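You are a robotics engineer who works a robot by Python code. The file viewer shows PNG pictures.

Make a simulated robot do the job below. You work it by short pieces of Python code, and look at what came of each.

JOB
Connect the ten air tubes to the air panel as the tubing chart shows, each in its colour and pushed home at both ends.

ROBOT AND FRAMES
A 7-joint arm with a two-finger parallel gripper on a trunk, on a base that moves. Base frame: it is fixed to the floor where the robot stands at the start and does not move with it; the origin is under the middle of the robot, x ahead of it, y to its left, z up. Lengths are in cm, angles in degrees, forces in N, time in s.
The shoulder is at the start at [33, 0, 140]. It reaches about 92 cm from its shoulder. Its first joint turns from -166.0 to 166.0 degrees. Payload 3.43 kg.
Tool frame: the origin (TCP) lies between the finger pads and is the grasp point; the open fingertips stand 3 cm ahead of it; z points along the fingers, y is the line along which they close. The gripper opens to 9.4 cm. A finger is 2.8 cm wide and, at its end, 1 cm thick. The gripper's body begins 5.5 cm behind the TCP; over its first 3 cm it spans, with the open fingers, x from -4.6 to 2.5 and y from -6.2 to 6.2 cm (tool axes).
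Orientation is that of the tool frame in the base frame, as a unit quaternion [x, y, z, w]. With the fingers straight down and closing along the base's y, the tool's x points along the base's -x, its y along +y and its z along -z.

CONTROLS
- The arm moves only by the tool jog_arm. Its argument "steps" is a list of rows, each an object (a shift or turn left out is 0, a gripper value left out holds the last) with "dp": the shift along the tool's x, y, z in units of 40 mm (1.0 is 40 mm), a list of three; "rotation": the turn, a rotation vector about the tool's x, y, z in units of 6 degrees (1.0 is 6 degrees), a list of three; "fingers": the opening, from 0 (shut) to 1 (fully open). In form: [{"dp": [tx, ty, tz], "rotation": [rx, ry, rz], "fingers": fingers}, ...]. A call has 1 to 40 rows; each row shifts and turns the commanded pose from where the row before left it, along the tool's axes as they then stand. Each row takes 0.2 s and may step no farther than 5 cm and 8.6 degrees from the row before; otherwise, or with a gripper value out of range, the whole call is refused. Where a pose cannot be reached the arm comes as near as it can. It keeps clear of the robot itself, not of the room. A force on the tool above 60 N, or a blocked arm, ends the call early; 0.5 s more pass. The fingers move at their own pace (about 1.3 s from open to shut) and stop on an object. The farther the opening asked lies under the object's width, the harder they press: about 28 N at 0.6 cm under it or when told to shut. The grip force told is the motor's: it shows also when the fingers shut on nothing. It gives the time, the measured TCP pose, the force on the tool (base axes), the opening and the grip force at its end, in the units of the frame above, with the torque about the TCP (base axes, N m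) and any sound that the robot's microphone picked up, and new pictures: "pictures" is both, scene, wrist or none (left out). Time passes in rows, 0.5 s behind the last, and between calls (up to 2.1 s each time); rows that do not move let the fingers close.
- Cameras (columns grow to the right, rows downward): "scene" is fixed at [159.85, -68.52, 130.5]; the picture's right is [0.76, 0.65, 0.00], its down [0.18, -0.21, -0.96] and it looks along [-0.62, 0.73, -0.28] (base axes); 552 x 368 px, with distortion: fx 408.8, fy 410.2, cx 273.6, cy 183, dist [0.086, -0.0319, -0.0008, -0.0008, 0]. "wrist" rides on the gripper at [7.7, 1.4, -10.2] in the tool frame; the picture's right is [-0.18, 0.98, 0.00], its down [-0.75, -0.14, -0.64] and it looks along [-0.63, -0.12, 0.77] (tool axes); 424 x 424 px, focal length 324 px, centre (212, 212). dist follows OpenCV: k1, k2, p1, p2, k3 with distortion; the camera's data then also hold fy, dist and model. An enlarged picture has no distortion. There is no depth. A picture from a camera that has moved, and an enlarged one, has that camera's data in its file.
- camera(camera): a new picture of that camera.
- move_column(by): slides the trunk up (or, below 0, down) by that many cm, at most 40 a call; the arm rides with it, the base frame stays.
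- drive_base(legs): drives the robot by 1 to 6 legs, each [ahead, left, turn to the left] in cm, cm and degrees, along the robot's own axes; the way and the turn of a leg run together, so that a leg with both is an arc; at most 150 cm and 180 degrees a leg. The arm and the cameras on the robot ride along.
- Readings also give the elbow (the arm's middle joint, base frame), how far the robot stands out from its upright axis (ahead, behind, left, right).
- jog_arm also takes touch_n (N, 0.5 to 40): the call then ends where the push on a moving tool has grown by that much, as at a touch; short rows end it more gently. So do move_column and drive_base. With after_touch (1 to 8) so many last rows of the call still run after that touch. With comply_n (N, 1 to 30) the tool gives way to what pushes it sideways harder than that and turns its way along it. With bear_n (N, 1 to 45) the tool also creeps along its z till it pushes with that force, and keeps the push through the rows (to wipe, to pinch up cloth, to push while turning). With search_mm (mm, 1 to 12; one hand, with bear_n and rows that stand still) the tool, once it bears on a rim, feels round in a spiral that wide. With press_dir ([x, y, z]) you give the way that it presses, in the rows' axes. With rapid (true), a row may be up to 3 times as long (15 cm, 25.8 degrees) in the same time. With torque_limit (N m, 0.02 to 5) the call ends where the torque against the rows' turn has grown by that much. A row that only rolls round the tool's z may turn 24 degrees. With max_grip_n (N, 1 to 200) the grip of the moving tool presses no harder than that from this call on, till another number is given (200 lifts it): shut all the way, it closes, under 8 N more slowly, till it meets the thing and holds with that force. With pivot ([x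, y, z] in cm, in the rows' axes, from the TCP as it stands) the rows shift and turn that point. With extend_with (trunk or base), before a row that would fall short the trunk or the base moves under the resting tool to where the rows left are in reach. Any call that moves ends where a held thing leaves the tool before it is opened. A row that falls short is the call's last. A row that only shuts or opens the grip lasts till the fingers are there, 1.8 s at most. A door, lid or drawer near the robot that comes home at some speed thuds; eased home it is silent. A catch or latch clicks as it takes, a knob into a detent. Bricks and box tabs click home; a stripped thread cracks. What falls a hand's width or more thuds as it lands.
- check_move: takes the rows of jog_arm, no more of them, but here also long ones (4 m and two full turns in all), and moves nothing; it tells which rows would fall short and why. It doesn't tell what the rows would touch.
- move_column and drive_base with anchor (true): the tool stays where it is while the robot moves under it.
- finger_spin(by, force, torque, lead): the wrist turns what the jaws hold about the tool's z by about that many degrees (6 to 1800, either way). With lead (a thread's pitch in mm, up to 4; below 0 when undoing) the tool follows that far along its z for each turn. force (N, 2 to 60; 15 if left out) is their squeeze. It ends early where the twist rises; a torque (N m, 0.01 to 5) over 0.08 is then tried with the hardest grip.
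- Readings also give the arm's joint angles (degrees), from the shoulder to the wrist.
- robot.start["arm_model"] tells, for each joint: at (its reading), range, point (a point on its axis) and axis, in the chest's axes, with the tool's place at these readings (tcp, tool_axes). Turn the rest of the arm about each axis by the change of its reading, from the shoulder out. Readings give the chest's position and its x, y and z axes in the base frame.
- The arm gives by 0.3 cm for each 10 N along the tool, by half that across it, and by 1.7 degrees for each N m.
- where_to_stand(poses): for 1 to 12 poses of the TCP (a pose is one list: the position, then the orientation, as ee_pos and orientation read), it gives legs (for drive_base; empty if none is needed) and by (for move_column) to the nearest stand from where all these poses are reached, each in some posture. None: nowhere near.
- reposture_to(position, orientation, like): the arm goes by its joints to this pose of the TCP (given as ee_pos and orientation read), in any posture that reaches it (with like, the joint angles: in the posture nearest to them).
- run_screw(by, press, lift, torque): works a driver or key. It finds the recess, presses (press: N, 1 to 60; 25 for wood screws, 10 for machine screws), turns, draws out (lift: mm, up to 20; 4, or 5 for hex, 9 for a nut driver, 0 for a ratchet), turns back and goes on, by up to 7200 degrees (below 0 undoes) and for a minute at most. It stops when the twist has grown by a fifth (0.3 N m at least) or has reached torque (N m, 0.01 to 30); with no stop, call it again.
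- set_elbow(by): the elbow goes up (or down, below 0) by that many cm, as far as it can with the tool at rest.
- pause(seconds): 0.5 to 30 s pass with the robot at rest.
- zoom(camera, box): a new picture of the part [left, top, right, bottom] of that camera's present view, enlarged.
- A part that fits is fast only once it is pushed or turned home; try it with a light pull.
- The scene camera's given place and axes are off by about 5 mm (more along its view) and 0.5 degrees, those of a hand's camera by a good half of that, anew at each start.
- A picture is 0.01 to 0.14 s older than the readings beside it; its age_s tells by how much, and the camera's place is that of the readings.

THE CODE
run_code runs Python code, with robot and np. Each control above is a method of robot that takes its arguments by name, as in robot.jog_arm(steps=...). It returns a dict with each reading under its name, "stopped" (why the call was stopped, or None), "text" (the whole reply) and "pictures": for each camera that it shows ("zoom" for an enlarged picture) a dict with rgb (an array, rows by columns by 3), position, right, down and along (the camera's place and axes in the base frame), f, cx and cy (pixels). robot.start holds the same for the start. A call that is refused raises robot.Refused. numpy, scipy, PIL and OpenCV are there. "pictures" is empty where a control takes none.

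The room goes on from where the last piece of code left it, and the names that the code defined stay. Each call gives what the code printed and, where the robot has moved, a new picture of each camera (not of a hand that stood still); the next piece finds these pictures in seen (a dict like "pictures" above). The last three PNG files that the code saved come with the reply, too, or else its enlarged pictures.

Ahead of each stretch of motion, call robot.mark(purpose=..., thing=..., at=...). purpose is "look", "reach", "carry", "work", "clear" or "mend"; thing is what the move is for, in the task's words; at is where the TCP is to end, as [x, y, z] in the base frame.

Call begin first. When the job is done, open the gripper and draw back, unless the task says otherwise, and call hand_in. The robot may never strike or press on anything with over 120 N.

Request:
begin()

```text
The code runs in /workdir/runs/start0.
time_s: 0.0
ee_pos: [66.57, -23.47, 105.02]
orientation: [0.0, 1.0, 0.0, 0.001]
contact_force: [-0.3, 0.0, 0.0]
moment: [-0.01, 0.03, 0.04]
grip_width: 9.4
finger_force: 0.1
joint angles: [-23.4, 58.4, 86.5, 106.7, -60.2, -101.6, -79.2]
elbow: [63.7, 9.1, 121.13]
trunk travel left (down, up): [-59.5, 1.5]
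robot x, y, heading: [0.1, 0.07, -0.1]
stands out: [77.3, 45.0, 29.0, 29.7]
chest position: [33.0, 0.08, 139.97]
chest axes: [[1.0, 0.0, -0.0002], [0.0, 1.0, 0.0], [0.0002, 0.0, 1.0]]
at 0 s; pictures: scene, wrist
```

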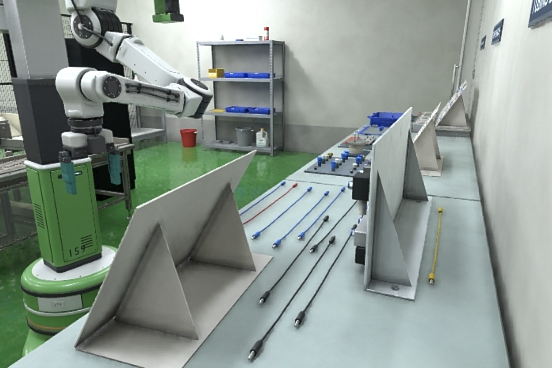

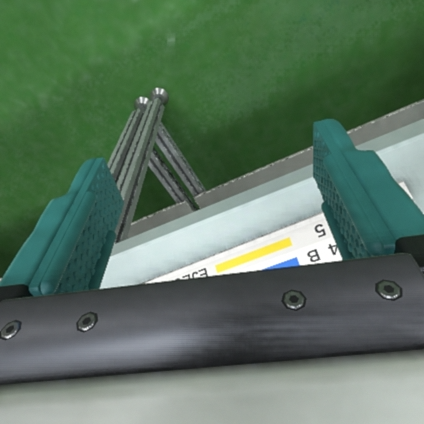

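```python
print(robot.start.keys())
for k,v in robot.start.items():
    if k not in('pictures','text'): print(k,v)
for k,p in robot.start['pictures'].items():
    print(k,{a:b for a,b in p.items() if a!='rgb'})
robot.zoom(camera='scene',box=[220,120,460,280])
robot.zoom(camera='scene',box=[220,208,460,368])
robot.zoom(camera='scene',box=[300,90,480,210])
```

```text
dict_keys(['stopped', 'text', 'time_s', 'ee_pos', 'orientation', 'contact_force', 'moment', 'grip_width', 'finger_force', 'joint angles', 'elbow', 'trunk travel left (down, up)', 'robot x, y, heading', 'stands out', 'chest position', 'chest axes', 'pictures', 'arm_model'])
stopped None
time_s 0.0
ee_pos [66.57, -23.47, 105.02]
orientation [0.0, 1.0, 0.0, 0.001]
contact_force [-0.3, 0.0, 0.0]
moment [-0.01, 0.03, 0.04]
grip_width 9.4
finger_force 0.1
joint angles [-23.4, 58.4, 86.5, 106.7, -60.2, -101.6, -79.2]
elbow [63.7, 9.1, 121.13]
trunk travel left (down, up) [-59.5, 1.5]
robot x, y, heading [0.1, 0.07, -0.1]
stands out [77.3, 45.0, 29.0, 29.7]
chest position [33.0, 0.08, 139.97]
chest axes [[1.0, 0.0, -0.0002], [0.0, 1.0, 0.0], [0.0002, 0.0, 1.0]]
arm_model {'at': [-23.4, 58.43, 86.49, 106.7, -60.24, -101.57, -79.23], 'range': [[-164.0, 164.0], [-66.0, 124.0], [-147.0, 147.0], [2.0, 147.0], [-164.0, 164.0], [-115.0, 115.0], [-172.0, 172.0]], 'point': [[-0.03, 0.0, 10.03], [-0.03, 0.0, 0.03], [8.68, 3.76, -5.8], [30.58, 9.16, -19.19], [35.78, -0.73, -18.91], [33.53, -23.47, -14.42], [33.53, -23.47, -21.42]], 'axis': [[0.0002, 0.0, -1.0], [0.3971, -0.9178, 0.0001], [0.7821, 0.3384, -0.5233], [-0.455, -0.2637, -0.8505], [0.1831, -0.9624, 0.2004], [-0.9824, -0.1869, -0.0002], [0.0001, 0.0002, -1.0]], 'slides': [False, False, False, False, False, False, False], 'tcp': [33.53, -23.46, -34.92], 'tool_axes': [[-1.0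, -0.0001, -0.0001], [-0.0001, 1.0, 0.0002], [0.0001, 0.0002, -1.0]]}
scene {'position': array([159.85, -68.52, 130.5 ]), 'right': array([0.7589, 0.6512, 0.    ]), 'down': array([ 0.1836, -0.214 , -0.9594]), 'along': array([-0.6248,  0.7281, -0.282 ]), 'f': 408.8, 'cx': 273.6, 'cy': 183.0, 'fy': 410.2, 'dist': array([ 0.086 , -0.0319, -0.0008, -0.0008,  0.    ]), 'model': 'radial', 'age_s': 0.067}
wrist {'position': array([ 58.81, -22.07, 115.17]), 'right': array([1.830e-01, 9.831e-01, 9.000e-04]), 'down': array([ 0.7529, -0.1408,  0.6429]), 'along': array([ 0.6321, -0.1169, -0.766 ]), 'f': 324.1, 'cx': 212.0, 'cy': 212.0, 'age_s': 0.097}
at 0 s; pictures: 002_zoom.png, 003_zoom.png, 004_zoom.png
```

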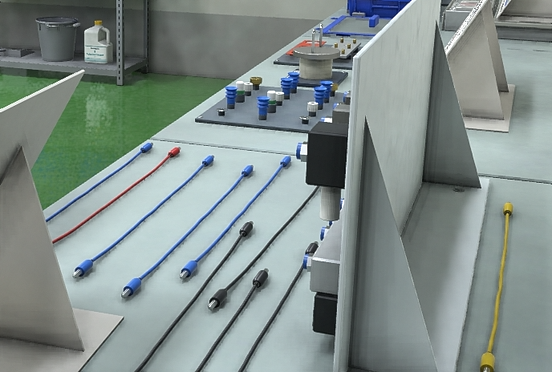

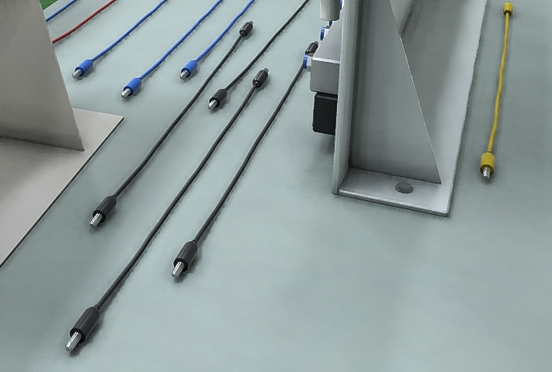

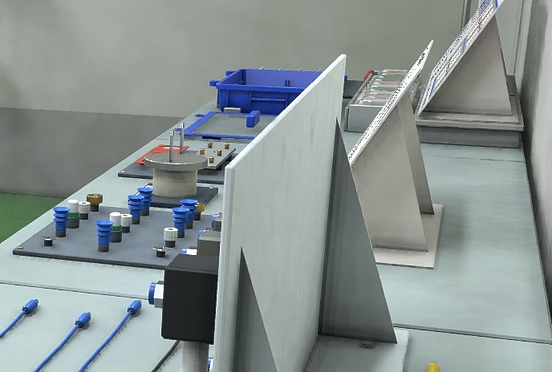

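```python
import cv2, os
from PIL import Image
from scipy.spatial.transform import Rotation as Rot
np.set_printoptions(precision=2,suppress=True,linewidth=150)
def ray(p,u,v):
    fx=p['f']; fy=p.get('fy',fx)
    if p.get('dist') is not None:
        K=np.array([[fx,0,p['cx']],[0,fy,p['cy']],[0,0,1]])
        x,y=cv2.undistortPoints(np.array([[[u,v]]],float),K,np.array(p['dist']))[0,0]
    else:
        x=(u-p['cx'])/fx; y=(v-p['cy'])/fy
    d=np.array(p['along'])+x*np.array(p['right'])+y*np.array(p['down'])
    return np.array(p['position'],float),d/np.linalg.norm(d)
def hit(p,u,v,val,ax=2):
    o,d=ray(p,u,v); return o+d*(val-o[ax])/d[ax]
def proj(p,P):
    q=np.array(P,float)-p['position']
    x=q@p['right']/(q@p['along']); y=q@p['down']/(q@p['along'])
    if p.get('dist') is not None:
        k1,k2,p1,p2,k3=p['dist']; r2=x*x+y*y; s=1+k1*r2+k2*r2*r2+k3*r2**3
        x,y=x*s+2*p1*x*y+p2*(r2+2*x*x), y*s+p1*(r2+2*y*y)+2*p2*x*y
    return np.array([p['cx']+p['f']*x,p['cy']+p.get('fy',p['f'])*y])
def tri(obs):
    A=np.zeros((3,3));b=np.zeros(3);rs=[]
    for p,u,v in obs:
        o,d=ray(p,u,v);M=np.eye(3)-np.outer(d,d);A+=M;b+=M@o;rs.append((o,M))
    X=np.linalg.solve(A,b)
    return X,[round(float(np.linalg.norm(M@(X-o))),2) for o,M in rs]
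def save(p,name,s=2):
    im=p['rgb'] if isinstance(p,dict) else p
    Image.fromarray(np.asarray(im).astype(np.uint8)).resize((int(im.shape[1]*s),int(im.shape[0]*s)),Image.LANCZOS).save(name)
S0=robot.start['pictures']['scene'];W0=robot.start['pictures']['wrist']
save(S0,'s0.png',2.5);save(W0,'w0.png',2)
for z in (72,76,80,84,88):
    print(z,'scene edge',hit(S0,2,366,z),hit(S0,290,175,z),'wrist edge',hit(W0,130,258,z),hit(W0,420,137,z))
```

```text
72 scene edge [ 72.99 -49.93  72.  ] [27.   99.98 72.  ] wrist edge [103.11 -46.73  72.  ] [85.98  3.74 72.  ]
76 scene edge [ 78.93 -51.2   76.  ] [36.08 88.46 76.  ] wrist edge [ 99.01 -44.45  76.  ] [83.46  1.35 76.  ]
80 scene edge [ 84.87 -52.47  80.  ] [45.16 76.94 80.  ] wrist edge [ 94.9  -42.16  80.  ] [80.94 -1.04 80.  ]
84 scene edge [ 90.81 -53.74  84.  ] [54.25 65.42 84.  ] wrist edge [ 90.8  -39.88  84.  ] [78.43 -3.43 84.  ]
88 scene edge [ 96.75 -55.01  88.  ] [63.33 53.9  88.  ] wrist edge [ 86.69 -37.59  88.  ] [75.91 -5.82 88.  ]
at 0 s; pictures: s0.png, w0.png
```

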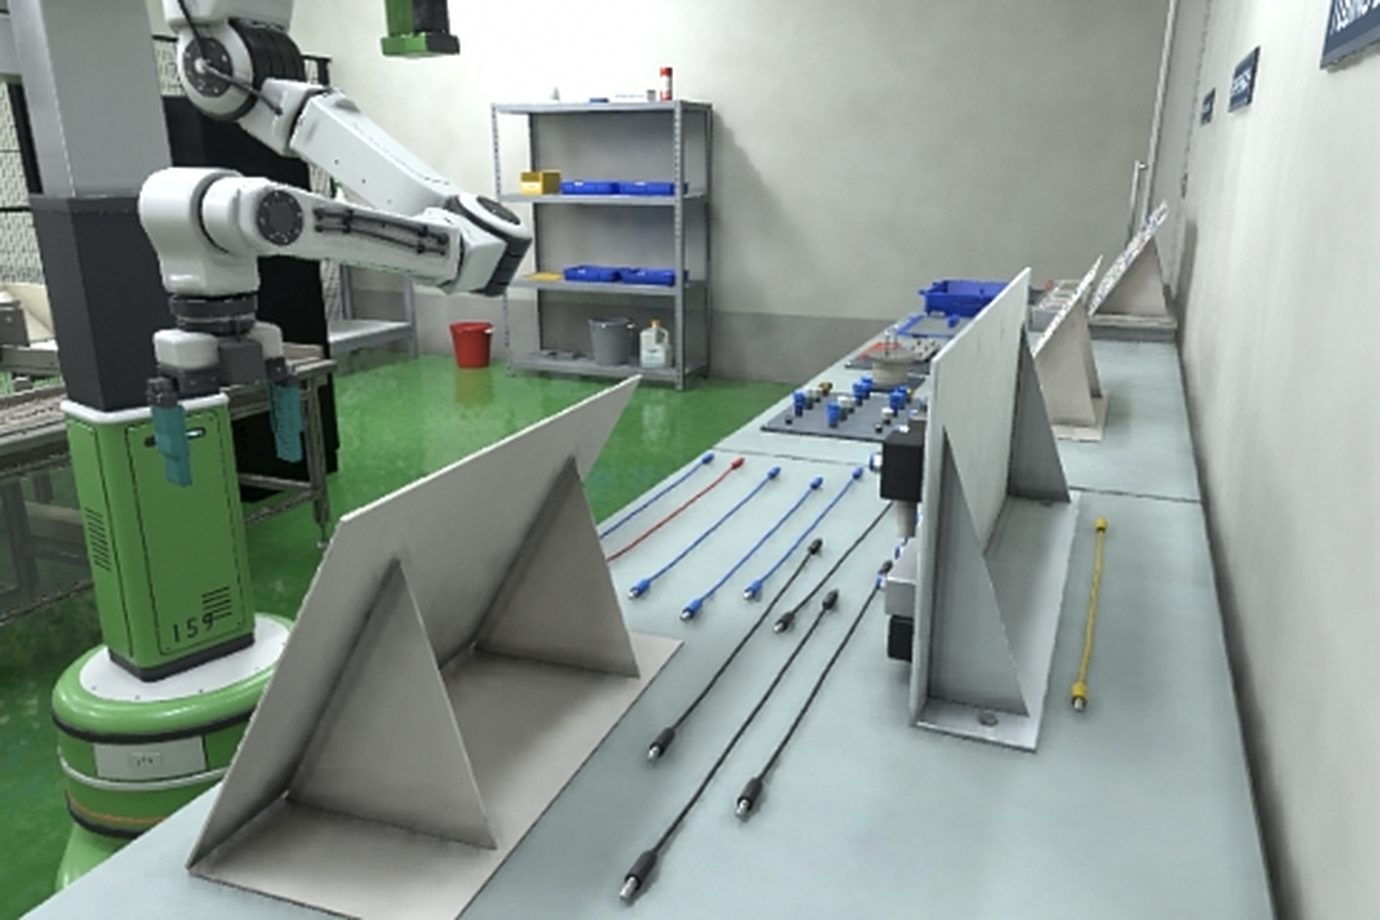

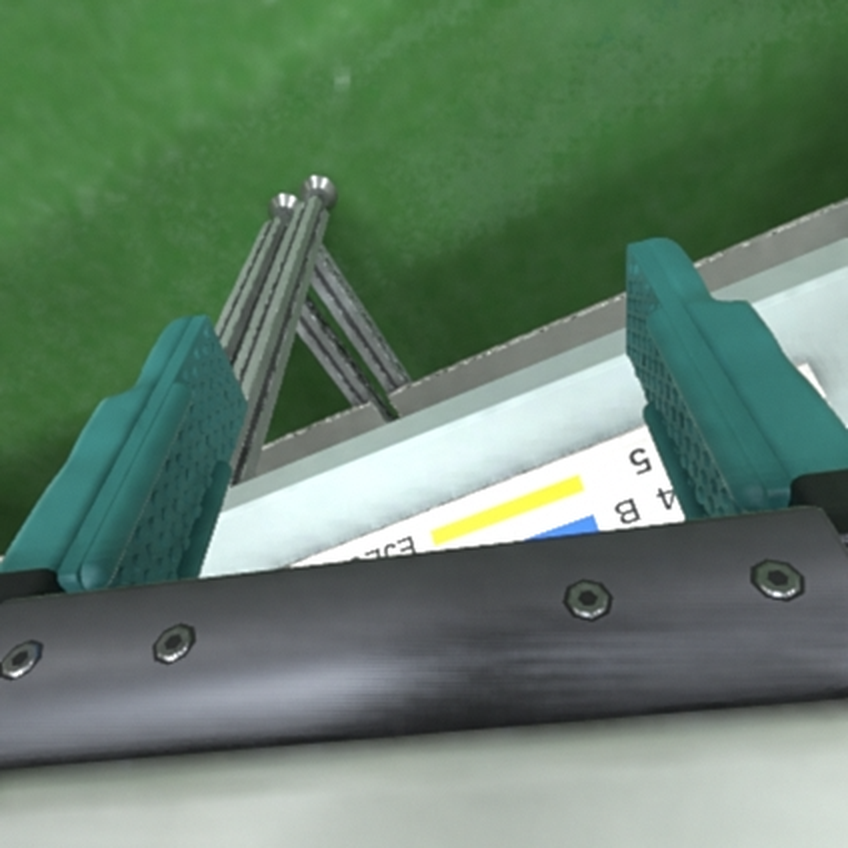

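```python
for z in (72,74,76,78,80,82,84):
    a,b=hit(S0,20/2.5,918/2.5,z),hit(S0,715/2.5,448/2.5,z)
    c,d=hit(W0,225/2,515/2,z),hit(W0,846/2,266/2,z)
    t=(b-a)[:2];t/=np.linalg.norm(t);n=np.array([t[1],-t[0]])
    t2=(d-c)[:2];t2/=np.linalg.norm(t2)
    print(z,np.degrees(np.arctan2(n[1],n[0])),np.degrees(np.arctan2(-t2[0],t2[1])),a[:2]@n,b[:2]@n,c[:2]@n,d[:2]@n)
```

```text
72 17.169765536436174 17.395799851344947 56.409072972252574 56.40907297225256 82.99548126662141 82.77183102275905
74 17.169765536436177 17.395799851344957 59.01043102129012 59.010431021290124 81.45174523663184 81.23845636612421
76 17.169765536436167 17.395799851344954 61.61178907032766 61.61178907032766 79.90800920664226 79.70508170948938
78 17.169765536436177 17.39579985134496 64.2131471193652 64.2131471193652 78.36427317665266 78.17170705285454
80 17.169765536436174 17.395799851344957 66.81450516840273 66.81450516840273 76.8205371466631 76.63833239621972
82 17.169765536436177 17.395799851344936 69.41586321744026 69.41586321744026 75.27680111667348 75.10495773958489
84 17.16976553643617 17.395799851344957 72.01722126647782 72.01722126647782 73.73306508668391 73.57158308295006
at 0 s; pictures: none, as the robot has not moved
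```

```python
TH=np.radians(17.3); ZT=85.0
def setframe(th):
    global TH,nv,tv,RT
    TH=th
    nv=np.array([np.cos(TH),np.sin(TH),0]);tv=np.array([-np.sin(TH),np.cos(TH),0]);RT=np.array([nv,tv,[0,0,1]])
setframe(TH)
def toT(P): return RT@np.array(P,float)
def toB(P): return RT.T@np.array(P,float)
pts={'chart base near front':(187,868),'chart base far back':(683,642),'chart base near back':(450,922),'panel foot near front':(912,725),'panel foot near back':(1035,750),'panel foot far back':(1080,492),
'blue1 far':(708,458),'red far':(738,463),'blue2 far':(774,472),'blue2 near':(640,588),'blue3 far':(816,484),'blue3 near':(692,609),'blue4 far':(857,473),'blue4 near':(755,588),
'blk1 far':(815,546),'blk1 near':(660,745),'blk2 near':(786,620),'blk3 far':(830,600),'blk3 near':(638,873),'blk4 far':(885,570),'blk4 near':(749,797),'yel far':(1101,525),'yel near':(1079,695),'table seam':(715,448),'table back':(1200,500)}
for k,(u,v) in pts.items(): print(k,toT(hit(S0,u/2.5,v/2.5,ZT+0.5)))
def hitN(p,u,v,val,ax=0):
    o,d=ray(p,u,v);o=toT(o);d=toT(d);return o+d*(val-o[ax])/d[ax]
N0=toT(hit(S0,912/2.5,725/2.5,ZT))[0]
for k,(u,v) in {'top near':(930,382),'top far':(1028,268)}.items(): print(k,hitN(S0,u/2.5,v/2.5,N0))
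T0=toT(hit(S0,187/2.5,868/2.5,ZT))[1]
print('chart top near',hitN(S0,342/2.5,520/2.5,T0,1))
c=hitN(S0,342/2.5,520/2.5,T0,1);print('chart top far',hitN(S0,640/2.5,377/2.5,c[2],2))
print('tcp',toT(robot.start['ee_pos']),'shoulder',toT([33,0,140]),'scene cam',toT(S0['position']))
```

```text
chart base near front [ 79.37 -72.28  85.5 ]
chart base far back [ 96.49 -30.32  85.5 ]
chart base near back [ 98.17 -69.97  85.5 ]
panel foot near front [119.68 -36.43  85.5 ]
panel foot near back [129.18 -36.12  85.5 ]
panel foot far back [128.75  33.8   85.5 ]
blue1 far [75.15 28.85 85.5 ]
red far [80.38 28.17 85.5 ]
blue2 far [86.93 25.92 85.5 ]
blue2 near [ 87.09 -20.37  85.5 ]
blue3 far [94.3  22.78 85.5 ]
blue3 near [ 94.38 -23.08  85.5 ]
blue4 far [98.36 30.31 85.5 ]
blue4 near [ 98.58 -15.41  85.5 ]
blk1 far [101.04  -0.75  85.5 ]
blk1 near [101.91 -47.46  85.5 ]
blk2 near [104.13 -21.7   85.5 ]
blk3 far [106.9  -15.19  85.5 ]
blk3 near [106.84 -61.62  85.5 ]
blk4 far [110.39  -4.75  85.5 ]
blk4 near [110.73 -51.07  85.5 ]
yel far [131.89  20.77  85.5 ]
yel near [131.83 -25.6   85.5 ]
table seam [74.05 34.57 85.5 ]
table back [143.44  36.49  85.5 ]
top near [119.54 -37.85 114.51]
top far [119.54  29.15 116.18]
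chart top near [ 94.29 -71.83 111.45]
chart top far [ 92.79 -31.5  111.45]
tcp [ 56.58 -42.2  105.02] shoulder [ 31.51  -9.81 140.  ] scene cam [ 132.24 -112.96  130.5 ]
at 0 s; pictures: none, as the robot has not moved
```

```python
from scipy.spatial.transform import Slerp
last=dict(robot.start)
def upd(r):
    global last
    last.update({k:v for k,v in r.items()}); return r
def pose(): return np.array(last['ee_pos'],float),Rot.from_quat(last['orientation'])
def oriT(yaw,tilt,flip=False,roll=0):
    # fingers down, tilted 'tilt' toward heading 'yaw' (table frame); flip: camera on the leading side; roll: about the heading axis
    R=Rot.from_euler('z',np.degrees(TH)+yaw,degrees=True)*Rot.from_euler('x',roll,degrees=True)*Rot.from_euler('y',-tilt,degrees=True)*Rot.from_quat([0,1,0,0])
    return R*Rot.from_euler('z',180,degrees=True) if flip else R
def mkrows(poses,p0=None,R0=None):
    if p0 is None: p0,R0=pose()
    rows=[]
    for p,R,f in poses:
        r={'dp':[float(x) for x in R0.inv().apply(p-p0)/4],'rotation':[float(x) for x in (R0.inv()*R).as_rotvec(degrees=True)/6]}
        if f is not None: r['fingers']=float(np.clip(f,0,1))
        rows.append(r);p0,R0=p,R
    return rows
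def path(wps,v=3.5,w=7.0,blend=3.0,p0=None,R0=None,ease=True):
    # wps: list of (base pos, Rot, fingers); rounded corners, eased ends
    if p0 is None: p0,R0=pose()
    P=[p0]+[np.array(x[0],float) for x in wps];Rs=[R0]+[x[1] for x in wps]
    L=[max(np.linalg.norm(P[i+1]-P[i])/v,np.degrees((Rs[i].inv()*Rs[i+1]).magnitude())/w,1e-3) for i in range(len(wps))]
    s=np.r_[0,np.cumsum(L)];P=np.array(P);sl=Slerp(s,Rot.concatenate(Rs))
    tot=s[-1]
    if ease and tot>2.5:
        n=int(np.ceil(tot+2));sp=np.ones(n);sp[0]=.4;sp[1]=.8;sp[-1]=.25;sp[-2]=.6
        while sp.sum()<tot: sp=np.insert(sp,2,1.)
    else: sp=np.ones(max(1,int(np.ceil(tot))))
    ss=np.cumsum(sp)/sp.sum()*tot
    out=[]
    for x in ss:
        h=min(blend/v,x,tot-x);h=max(h,0)
        xs=np.clip(np.linspace(x-h,x+h,9),0,tot)
        p=np.array([np.interp(xs,s,P[:,k]).mean() for k in range(3)])
        R=sl(xs).mean()
        i=min(max(np.searchsorted(s,x-1e-9)-1,0),len(wps)-1)
        out.append((p,R,wps[i][2]))
    return out
def brief(r=None):
    r=r or last
    print('stopped',r.get('stopped'),'| T',toT(last['ee_pos']),'| F',toT(last['contact_force']),'| grip',last['grip_width'],last['finger_force'],'| q',last['joint angles'],'| t',last['time_s'])
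def go(wps,pictures='none',v=3.5,w=7.0,blend=3.0,ease=True,**kw):
    ps=path(wps,v,w,blend,ease=ease);rows=mkrows(ps)
    while rows:
        ch,rows=rows[:40],rows[40:]
        r=upd(robot.jog_arm(steps=ch,pictures=pictures if not rows else 'none',**kw))
        if r['stopped']: break
    brief(r);return r
def chk(wps,**kw):
    r=robot.check_move(steps=mkrows([(np.array(p,float),R,f) for p,R,f in wps]));print(r['text']);return r
wp=[(toB([56,-49,122]),oriT(0,38),1.0)]
chk(wp)
```

```text
every row is in reach
at 0 s; pictures: scene, wrist
```

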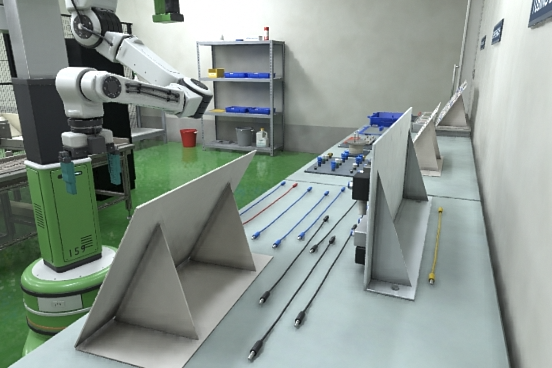

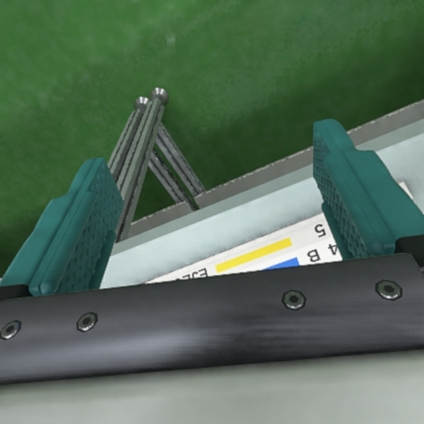

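```python
p0,R0=np.array(robot.start['ee_pos']),Rot.from_quat(robot.start['orientation'])
CAMP=R0.inv().apply(W0['position']-p0);CAMR=np.array([R0.inv().apply(W0[k]) for k in('right','down','along')])
print(CAMP,CAMR)
def camat(p,R): return dict(position=p+R.apply(CAMP),right=R.apply(CAMR[0]),down=R.apply(CAMR[1]),along=R.apply(CAMR[2]),f=324.1,cx=212,cy=212)
chart=[[79.4,-72,85.5],[79.4,-31,85.5],[94,-31,111.5],[94,-72,111.5]];panel=[[119.5,-37,85],[119.5,30,85],[119.5,30,115],[119.5,-37,115]]
for P,yaw,tilt in [([56,-49,122],0,38),([56,-45,118],0,48),([56,-42,118],10,50),([52,-40,122],12,50),([52,-40,122],20,50)]:
    c=camat(toB(P),oriT(yaw,tilt));print(P,yaw,tilt,[proj(c,toB(x)).round().tolist() for x in chart],[proj(c,toB(x)).round().tolist() for x in panel])
```

```text
[  7.74   1.4  -10.17] [[-0.18  0.98 -0.  ]
 [-0.75 -0.14 -0.64]
 [-0.63 -0.12  0.77]]
[56, -49, 122] 0 38 [[48.0, 15.0], [345.0, -53.0], [355.0, 175.0], [103.0, 213.0]] [[279.0, 110.0], [578.0, 58.0], [630.0, 184.0], [300.0, 228.0]]
[56, -45, 118] 0 48 [[-12.0, -13.0], [322.0, -95.0], [328.0, 160.0], [75.0, 200.0]] [[259.0, 74.0], [576.0, 14.0], [603.0, 153.0], [278.0, 200.0]]
[56, -42, 118] 10 50 [[-118.0, -49.0], [256.0, -83.0], [262.0, 163.0], [-3.0, 199.0]] [[199.0, 74.0], [465.0, 43.0], [483.0, 162.0], [216.0, 199.0]]
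[52, -40, 122] 12 50 [[-126.0, -60.0], [222.0, -80.0], [233.0, 147.0], [-18.0, 178.0]] [[179.0, 67.0], [428.0, 43.0], [444.0, 154.0], [196.0, 187.0]]
[52, -40, 122] 20 50 [[-208.0, -99.0], [192.0, -71.0], [199.0, 152.0], [-79.0, 178.0]] [[141.0, 71.0], [373.0, 63.0], [387.0, 164.0], [158.0, 192.0]]
at 0 s; pictures: none, as the robot has not moved
```

```python
P=toB([52,-48,122]);R=oriT(-3,31)
c=camat(P,R);print([proj(c,toB(x)).round().tolist() for x in chart])
robot.mark(purpose='look',thing='tubing chart',at=P.tolist())
r=go([(P,R,1.0)],pictures='wrist')
W1=r['pictures']['wrist']
save(np.rot90(W1['rgb'],2),'w1.png',2.5)
```

```text
[[86.0, 78.0], [340.0, 15.0], [362.0, 212.0], [127.0, 247.0]]
stopped None | T [ 52.06 -48.08 122.07] | F [0.12 0.38 0.4 ] | grip 9.4 0.1 | q [1.6, 102.2, 95.4, 114.6, -75.0, -99.7, -129.1] | t 2.1
at 2 s; pictures: scene, wrist, w1.png
```

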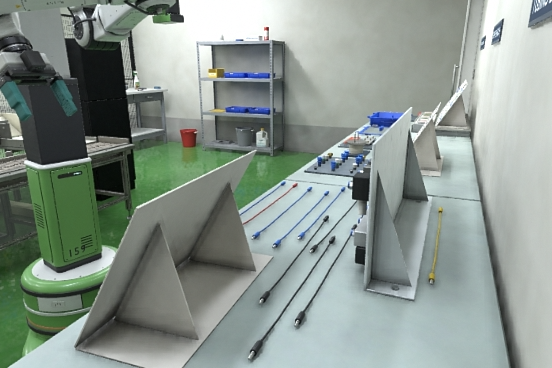

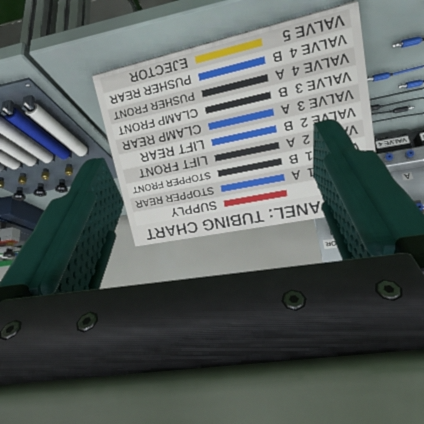

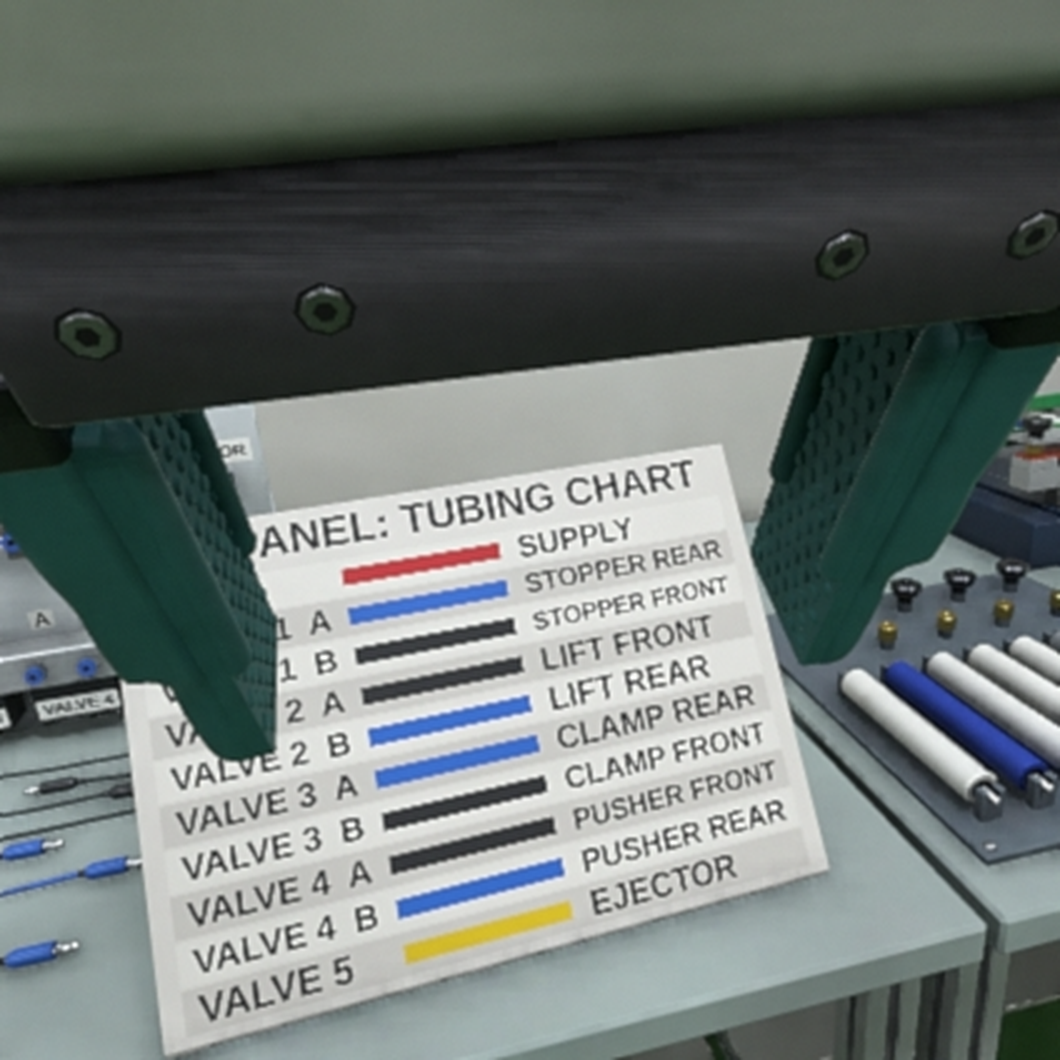

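```python
z=robot.zoom(camera='wrist',box=[85,0,385,260])['pictures']['zoom']
print({a:b for a,b in z.items() if a!='rgb'},z['rgb'].shape)
save(np.rot90(z['rgb'],2),'chart.png',2)
ZC=z
mask=np.zeros((424,424),np.uint8)
cv2.fillPoly(mask,[np.array([[0,285],[45,200],[85,158],[105,156],[124,200],[100,290],[345,258],[322,200],[313,120],[335,117],[380,152],[424,220],[424,424],[0,424]])],1)
def vis(c,P):
    u,v=proj(c,P); ok=0<=u<424 and 0<=v<424 and not mask[int(v),int(u)]
    return (int(u),int(v),'' if ok else 'X')
for P,yaw,tilt in [([66,-10,122],0,52),([66,-14,122],3,52),([62,-14,122],3,55),([64,-14,126],3,50),([64,-16,122],5,56)]:
    c=camat(toB(P),oriT(yaw,tilt));print(P,yaw,tilt,[vis(c,toB(x)) for x in [[91.5,-32,107],[91.5,-42,107]]],[vis(c,toB(x)) for x in panel])
```

```text
{'position': array([ 52.22, -31.93, 126.81]), 'right': array([-0.09,  0.99,  0.09]), 'down': array([ 0.34, -0.06,  0.94]), 'along': array([ 0.94,  0.11, -0.33]), 'f': 458.0, 'cx': 179.5, 'cy': 299.6, 'age_s': 0.088} (424, 424, 3)
[66, -10, 122] 0 52 [(44, 105, ''), (-27, 119, 'X')] [(89, 43, ''), (426, -29, 'X'), (447, 131, 'X'), (110, 184, 'X')]
[66, -14, 122] 3 52 [(59, 99, ''), (-18, 112, 'X')] [(91, 39, ''), (426, -22, 'X'), (446, 132, 'X'), (113, 183, 'X')]
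[62, -14, 122] 3 55 [(70, 95, ''), (-1, 108, 'X')] [(93, 30, ''), (418, -31, 'X'), (433, 121, 'X'), (117, 171, '')]
[64, -14, 126] 3 50 [(67, 81, ''), (-6, 94, 'X')] [(97, 37, ''), (415, -20, 'X'), (437, 125, 'X'), (116, 174, '')]
[64, -16, 122] 5 56 [(66, 83, ''), (-13, 97, 'X')] [(85, 17, ''), (420, -40, 'X'), (434, 115, 'X'), (112, 166, '')]
at 2 s; pictures: chart.png
```

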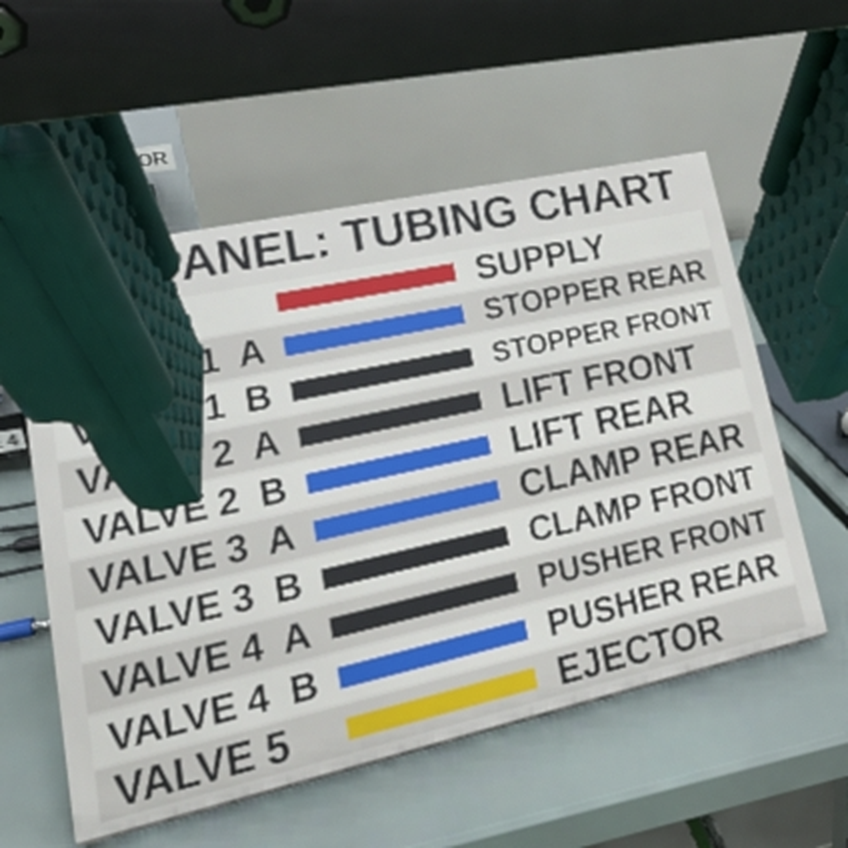

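```python
for P,yaw,tilt in [([60,-14,124],8,48),([60,-16,124],9,47),([62,-14,124],9,46)]:
    c=camat(toB(P),oriT(yaw,tilt));print(P,yaw,tilt,[vis(c,toB(x)) for x in [[91.5,-32,107],[91.5,-42,107]]],[vis(c,toB(x)) for x in panel])
P=toB([60,-16,124]);R=oriT(9,47)
c=chk([(P,R,1.0)])
if 'every row' in c['text']:
    robot.mark(purpose='look',thing='air panel',at=P.tolist())
    r=go([(P,R,1.0)],pictures='wrist')
    W2=r['pictures']['wrist']
    save(np.rot90(W2['rgb'],2),'w2.png',2.5)
```

```text
[60, -14, 124] 8 48 [(62, 114, ''), (-10, 124, 'X')] [(84, 65, ''), (373, 29, ''), (394, 156, ''), (100, 196, 'X')]
[60, -16, 124] 9 47 [(73, 117, ''), (0, 125, 'X')] [(89, 70, ''), (375, 37, ''), (396, 162, ''), (104, 200, 'X')]
[62, -14, 124] 9 46 [(54, 117, ''), (-22, 126, 'X')] [(79, 72, ''), (371, 39, ''), (394, 166, ''), (93, 204, 'X')]
would fall short: row 1 (row 1: joint 4 at its end (1 is at the shoulder); short by 10.3 cm and 6.0 degrees; the last pose is in reach with the trunk moved by -35.0 cm; with extend_with the robot looks for a place from which the rows are in reach)
at 2 s; pictures: scene, wrist
```

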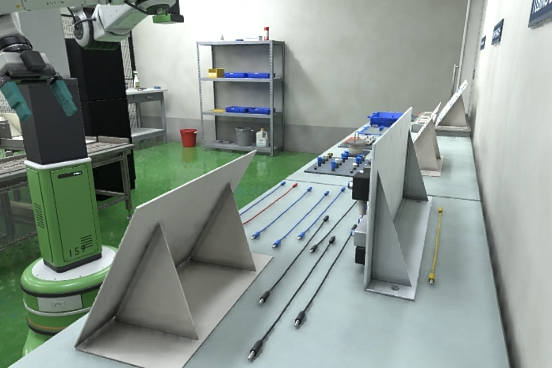

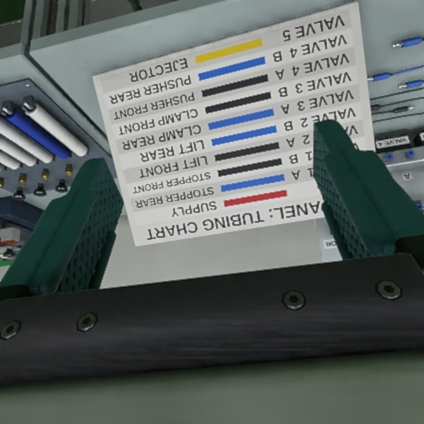

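```python
AM=robot.start['arm_model'];Q0=np.array(AM['at']);QR=np.array(AM['range']);AP=np.array(AM['point']);AX=np.array(AM['axis']);AX/=np.linalg.norm(AX,axis=1)[:,None]
TA=Rot.from_matrix(np.array(AM['tool_axes']).T).as_matrix()
def rodr(a,t):
    K=np.array([[0,-a[2],a[1]],[a[2],0,-a[0]],[-a[1],a[0],0]]);return np.eye(3)+np.sin(t)*K+(1-np.cos(t))*K@K
def chest(): return np.array(last['chest position'],float),np.array(last['chest axes'],float).T
def fk(q,ch=None):
    cp,cR=ch or chest();R=cR.copy();t=cp.copy();pts=[];axs=[]
    for i in range(7):
        p=R@AP[i]+t;pts.append(p);axs.append(R@AX[i])
        R=R@rodr(AX[i],np.radians(q[i]-Q0[i]));t=p-R@AP[i]
    return R@np.array(AM['tcp'])+t,R@TA,np.array(pts),np.array(axs)
def ik(P,Rd,q,ch=None,it=60,null=0.0):
    q=np.array(q,float);Rd=Rd.as_matrix()
    for k in range(it):
        p,R,pts,axs=fk(q,ch)
        e=np.r_[(P-p)/30,Rot.from_matrix(Rd@R.T).as_rotvec()]
        if np.linalg.norm(e)<1e-3 and (null==0 or k>8): break
        J=np.vstack([np.cross(axs,p-pts).T/30,axs.T])
        Ji=J.T@np.linalg.inv(J@J.T+1e-3*np.eye(6))
        dq=Ji@e
        if null:
            x=(q-QR.mean(1))/((QR[:,1]-QR[:,0])/2);dq+=(np.eye(7)-Ji@J)@(-null*x**5)
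        m=np.abs(dq).max()
        if m>.3: dq*=.3/m
        q=np.clip(q+np.degrees(dq),QR[:,0],QR[:,1])
    p,R,pts,axs=fk(q,ch)
    return q,np.linalg.norm(P-p),np.degrees(Rot.from_matrix(Rd@R.T).magnitude()),pts
p,R,pts,axs=fk(last['joint angles']);print(p,last['ee_pos'],pts,last['elbow'])
p,R,pts,axs=fk(np.zeros(7));print(p,R,pts,axs)
print(last['stands out'],last['chest position'])
```

```text
[ 63.97 -30.32 122.03] [64.0, -30.42, 122.07] [[ 33.     0.09 149.79]
 [ 33.     0.09 139.79]
 [ 43.88  -0.22 142.14]
 [ 69.22  -4.66 147.28]
 [ 68.18 -15.72 146.05]
 [ 53.75 -32.84 139.63]
 [ 57.24 -31.98 133.62]] [69.32, -4.62, 147.1]
[32.99 -6.38 49.29] [[-1.  0. -0.]
 [ 0.  1. -0.]
 [ 0. -0. -1.]] [[ 33.     0.09 149.79]
 [ 33.     0.09 139.79]
 [ 33.     0.08 128.65]
 [ 36.74   0.08 102.69]
 [ 32.99   0.08  92.17]
 [ 32.99  -6.38  69.79]
 [ 33.    -6.38  62.79]] [[-0.  0. -1.]
 [-0. -1.  0.]
 [ 0.  0. -1.]
 [-0. -1. -0.]
 [ 0. -0. -1.]
 [-0. -1.  0.]
 [-0. -0. -1.]]
[76.8, 45.0, 29.0, 40.1] [33.03, 0.09, 139.76]
at 2 s; pictures: none, as the robot has not moved
```

```python
A=(toB([72,-30,120]),oriT(3,42),1.0);B=(toB([80,-9,114]),oriT(7,52),1.0)
for X in (A,B):
    c=camat(X[0],X[1]);print([vis(c,toB(x)) for x in [[91.5,-32,107],[91.5,-42,107]]],[vis(c,toB(x)) for x in panel])
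    print(ik(X[0],X[1],last['joint angles'])[:3])
c=chk([A,B])
if 'every row' in c['text']:
    robot.mark(purpose='look',thing='air panel',at=B[0].tolist())
    r=go([A],pictures='wrist');W2=r['pictures']['wrist']
    save(np.rot90(W2['rgb'],2),'w2.png',2.5)
```

```text
[(193, 114, ''), (102, 128, '')] [(176, 76, ''), (525, 19, 'X'), (571, 172, 'X'), (193, 223, '')]
(array([ -35.41,  106.66,  102.38,  125.08,  -57.21,  -86.35, -115.32]), np.float64(0.0013802425219973946), np.float64(0.0016348649676692327))
[(-109, 153, 'X'), (-243, 172, 'X')] [(9, 47, ''), (425, -11, 'X'), (449, 174, 'X'), (39, 234, 'X')]
(array([ -61.81,  107.66,  118.58,  128.23,  -29.12,  -68.3 , -115.76]), np.float64(0.0005207903885766441), np.float64(0.0010712397099463292))
would fall short: row 2 (row 2: the arm would meet the robot's body; short by 19.0 cm and 9.0 degrees; another posture of the arm reaches the last pose; with extend_with the robot looks for a place from which the rows are in reach)
at 2 s; pictures: scene, wrist
```

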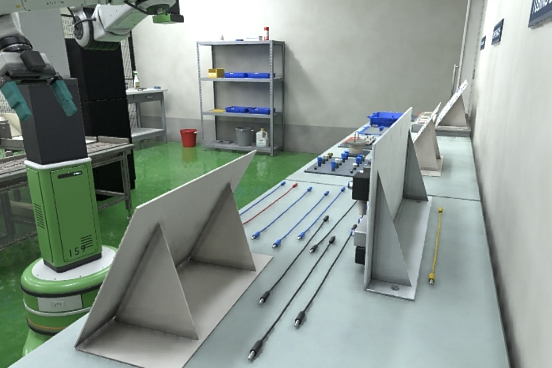

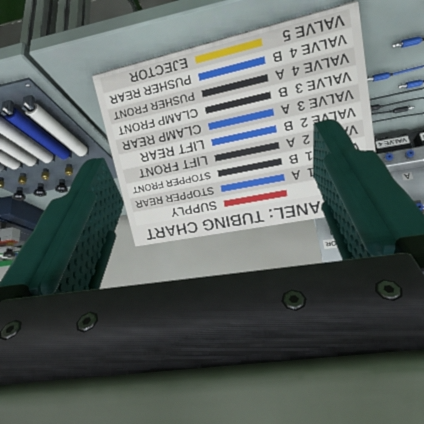

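```python
p,R=pose()
def afterdrive(N,T):
    Rz=Rot.from_euler('z',TH);return toB([N,T,0])+Rz.apply(p),Rz*R
for N,T in [(0,0),(10,0),(10,6),(18,4),(20,8)]:
    c=camat(*afterdrive(N,T));print(N,T,[vis(c,toB(x)) for x in [[91.5,-32,107],[91.5,-42,107]]],[vis(c,toB(x)) for x in panel])
```

```text
0 0 [(172, 173, ''), (95, 176, 'X')] [(149, 144, ''), (412, 136, ''), (451, 249, 'X'), (153, 271, '')]
10 0 [(170, 130, ''), (71, 133, '')] [(145, 118, ''), (440, 112, 'X'), (490, 238, 'X'), (148, 262, '')]
10 6 [(111, 132, ''), (8, 134, '')] [(115, 119, ''), (416, 112, ''), (462, 240, 'X'), (113, 264, '')]
18 4 [(116, 74, ''), (-15, 75, 'X')] [(118, 92, ''), (452, 88, 'X'), (510, 227, 'X'), (117, 253, '')]
20 8 [(56, 55, ''), (-93, 55, 'X')] [(93, 84, ''), (441, 81, 'X'), (500, 225, 'X'), (86, 252, 'X')]
at 2 s; pictures: none, as the robot has not moved
```

```python
robot.mark(purpose='reach',thing='air panel',at=afterdrive(9,4)[0].tolist())
r=upd(robot.drive_base(legs=[[8,6.5,17.4]]));brief(r);print(last['robot x, y, heading'],toT(last['chest position']),last['stands out'])
W2=robot.camera(camera='wrist')['pictures']['wrist']
save(np.rot90(W2['rgb'],2),'w2.png',2.5)
```

```text
stopped None | T [ 72.84 -25.23 122.13] | F [-0.42  0.66  0.4 ] | grip 9.4 0.0 | q [1.6, 102.2, 95.4, 114.6, -75.0, -99.7, -129.1] | t 3.8
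[7.25, 7.35, 17.3] [ 41.9    5.19 139.81] [76.7, 45.0, 33.8, 40.1]
at 4 s; pictures: scene, wrist, w2.png
```

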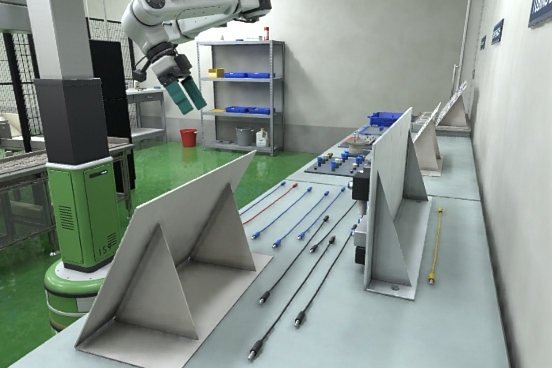

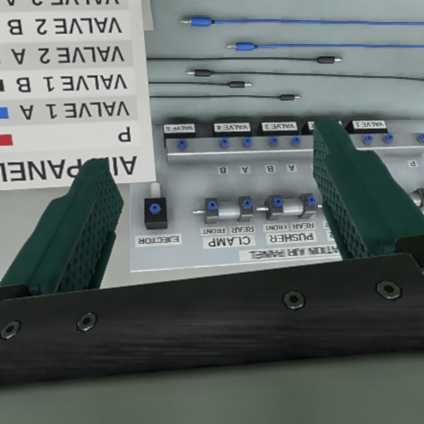

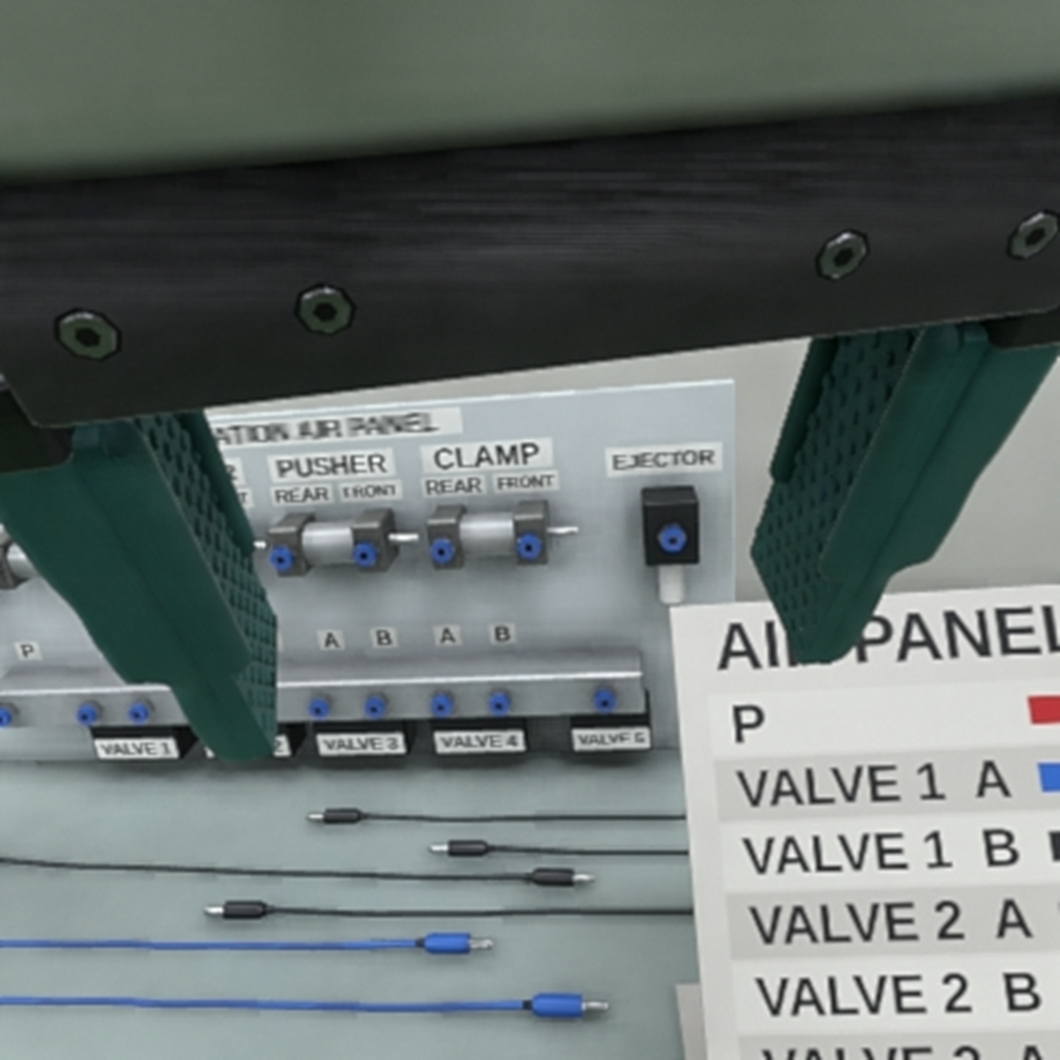

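```python
def zoom(box,cam='wrist',name=None,rot=0,s=2):
    z=robot.zoom(camera=cam,box=[float(b) for b in box])['pictures']['zoom']
    if name: save(np.rot90(z['rgb'],rot),name,s)
    return z
Z2a=zoom([130,110,240,270],name='a.png',rot=2)
Z2b=zoom([205,110,335,270],name='b.png',rot=2)
Z2c=zoom([175,5,275,105],name='c.png',rot=2)
```

```text
at 4 s; pictures: a.png, b.png, c.png
```

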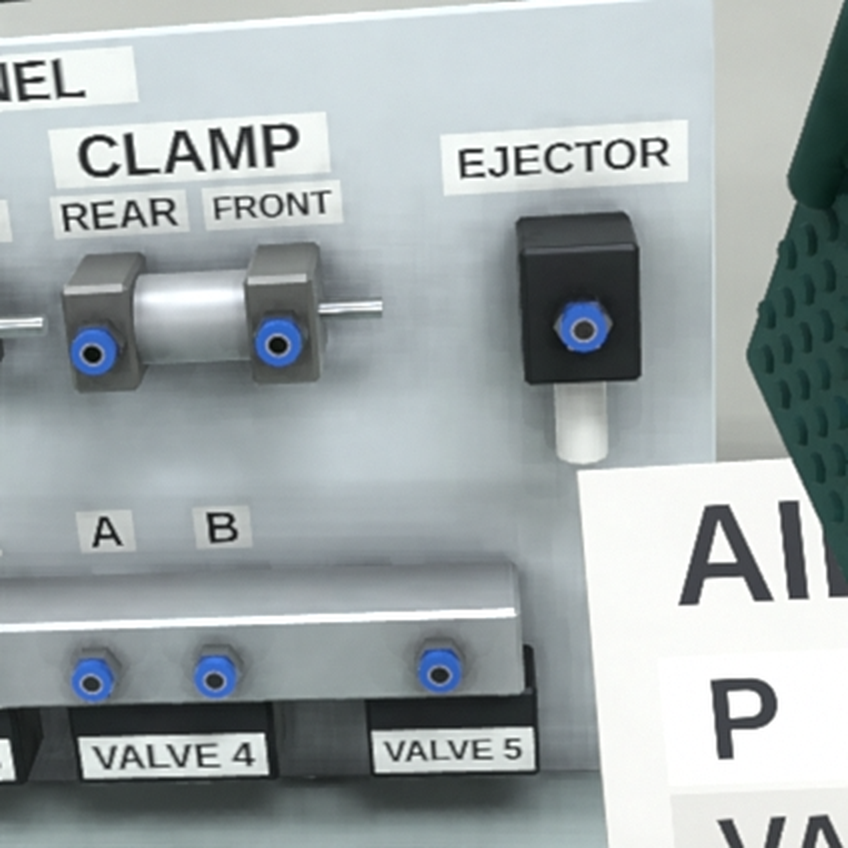

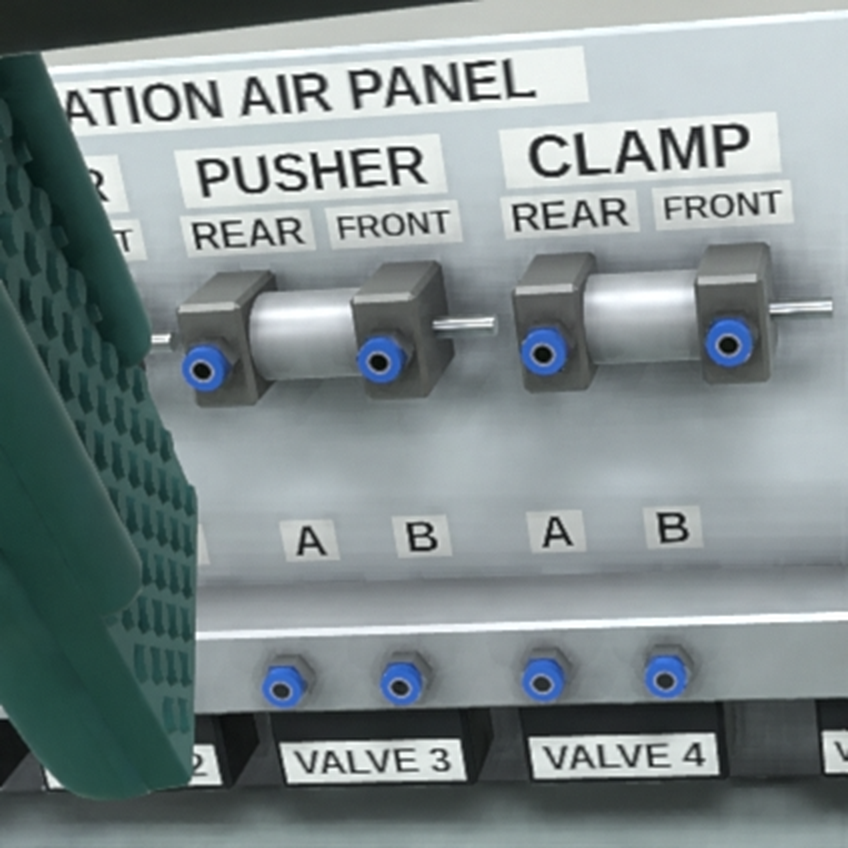

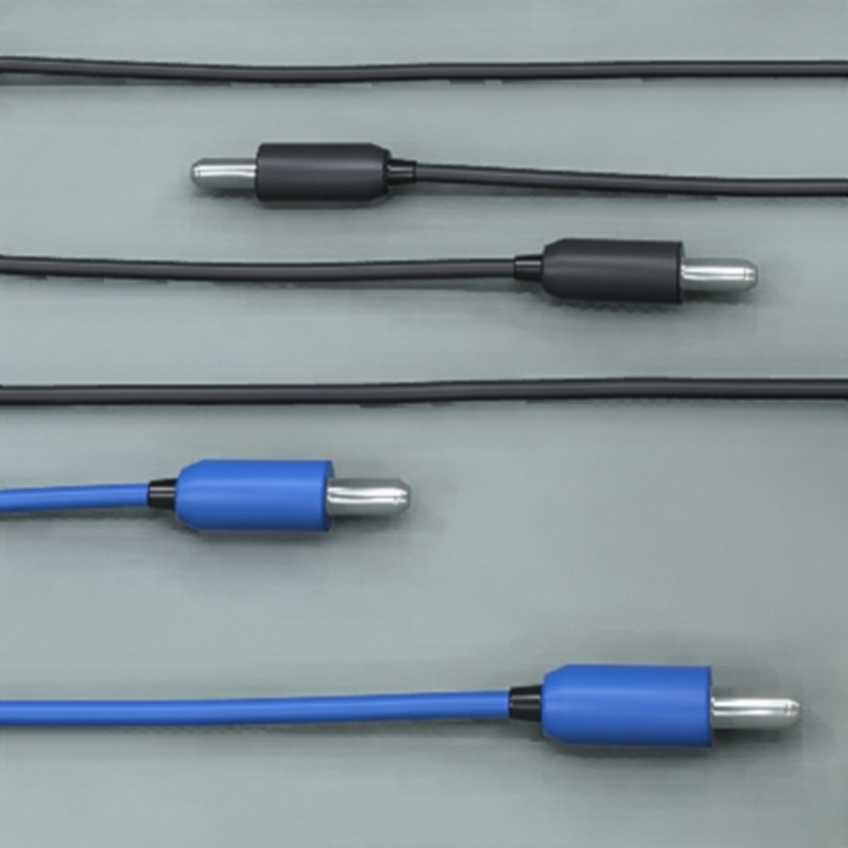

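```python
def U(z,x,y,s=2,rot=2):
    h,w=z['rgb'].shape[:2];u,v=(x+.5)/s-.5,(y+.5)/s-.5
    return (z,w-1-u,h-1-v) if rot==2 else (z,u,v)
for k,(x,y) in dict(tip=(801,712),front=(712,711),back=(541,704),relief=(509,703),top=(640,666),bot=(640,746),st1=(760,697),st2=(760,728)).items():
    print(k,toT(hit(*U(Z2c,x,y),85.7)))
ZS=zoom([255,205,335,258],'scene','a.png',0,2)
ZS2=zoom([330,150,390,270],'scene','b.png',0,2.5)
Z2d=zoom([340,100,424,220],name='c.png',rot=2)
print(ZS['rgb'].shape,ZS2['rgb'].shape)
```

```text
tip [ 95.08 -24.46  85.7 ]
front [ 95.08 -22.97  85.7 ]
back [ 95.18 -20.08  85.7 ]
relief [ 95.2  -19.53  85.7 ]
top [ 95.93 -21.72  85.7 ]
bot [ 94.42 -21.79  85.7 ]
st1 [ 95.35 -23.77  85.7 ]
st2 [ 94.77 -23.78  85.7 ]
(372, 552, 3) (372, 552, 3)
at 4 s; pictures: a.png, b.png, c.png
```

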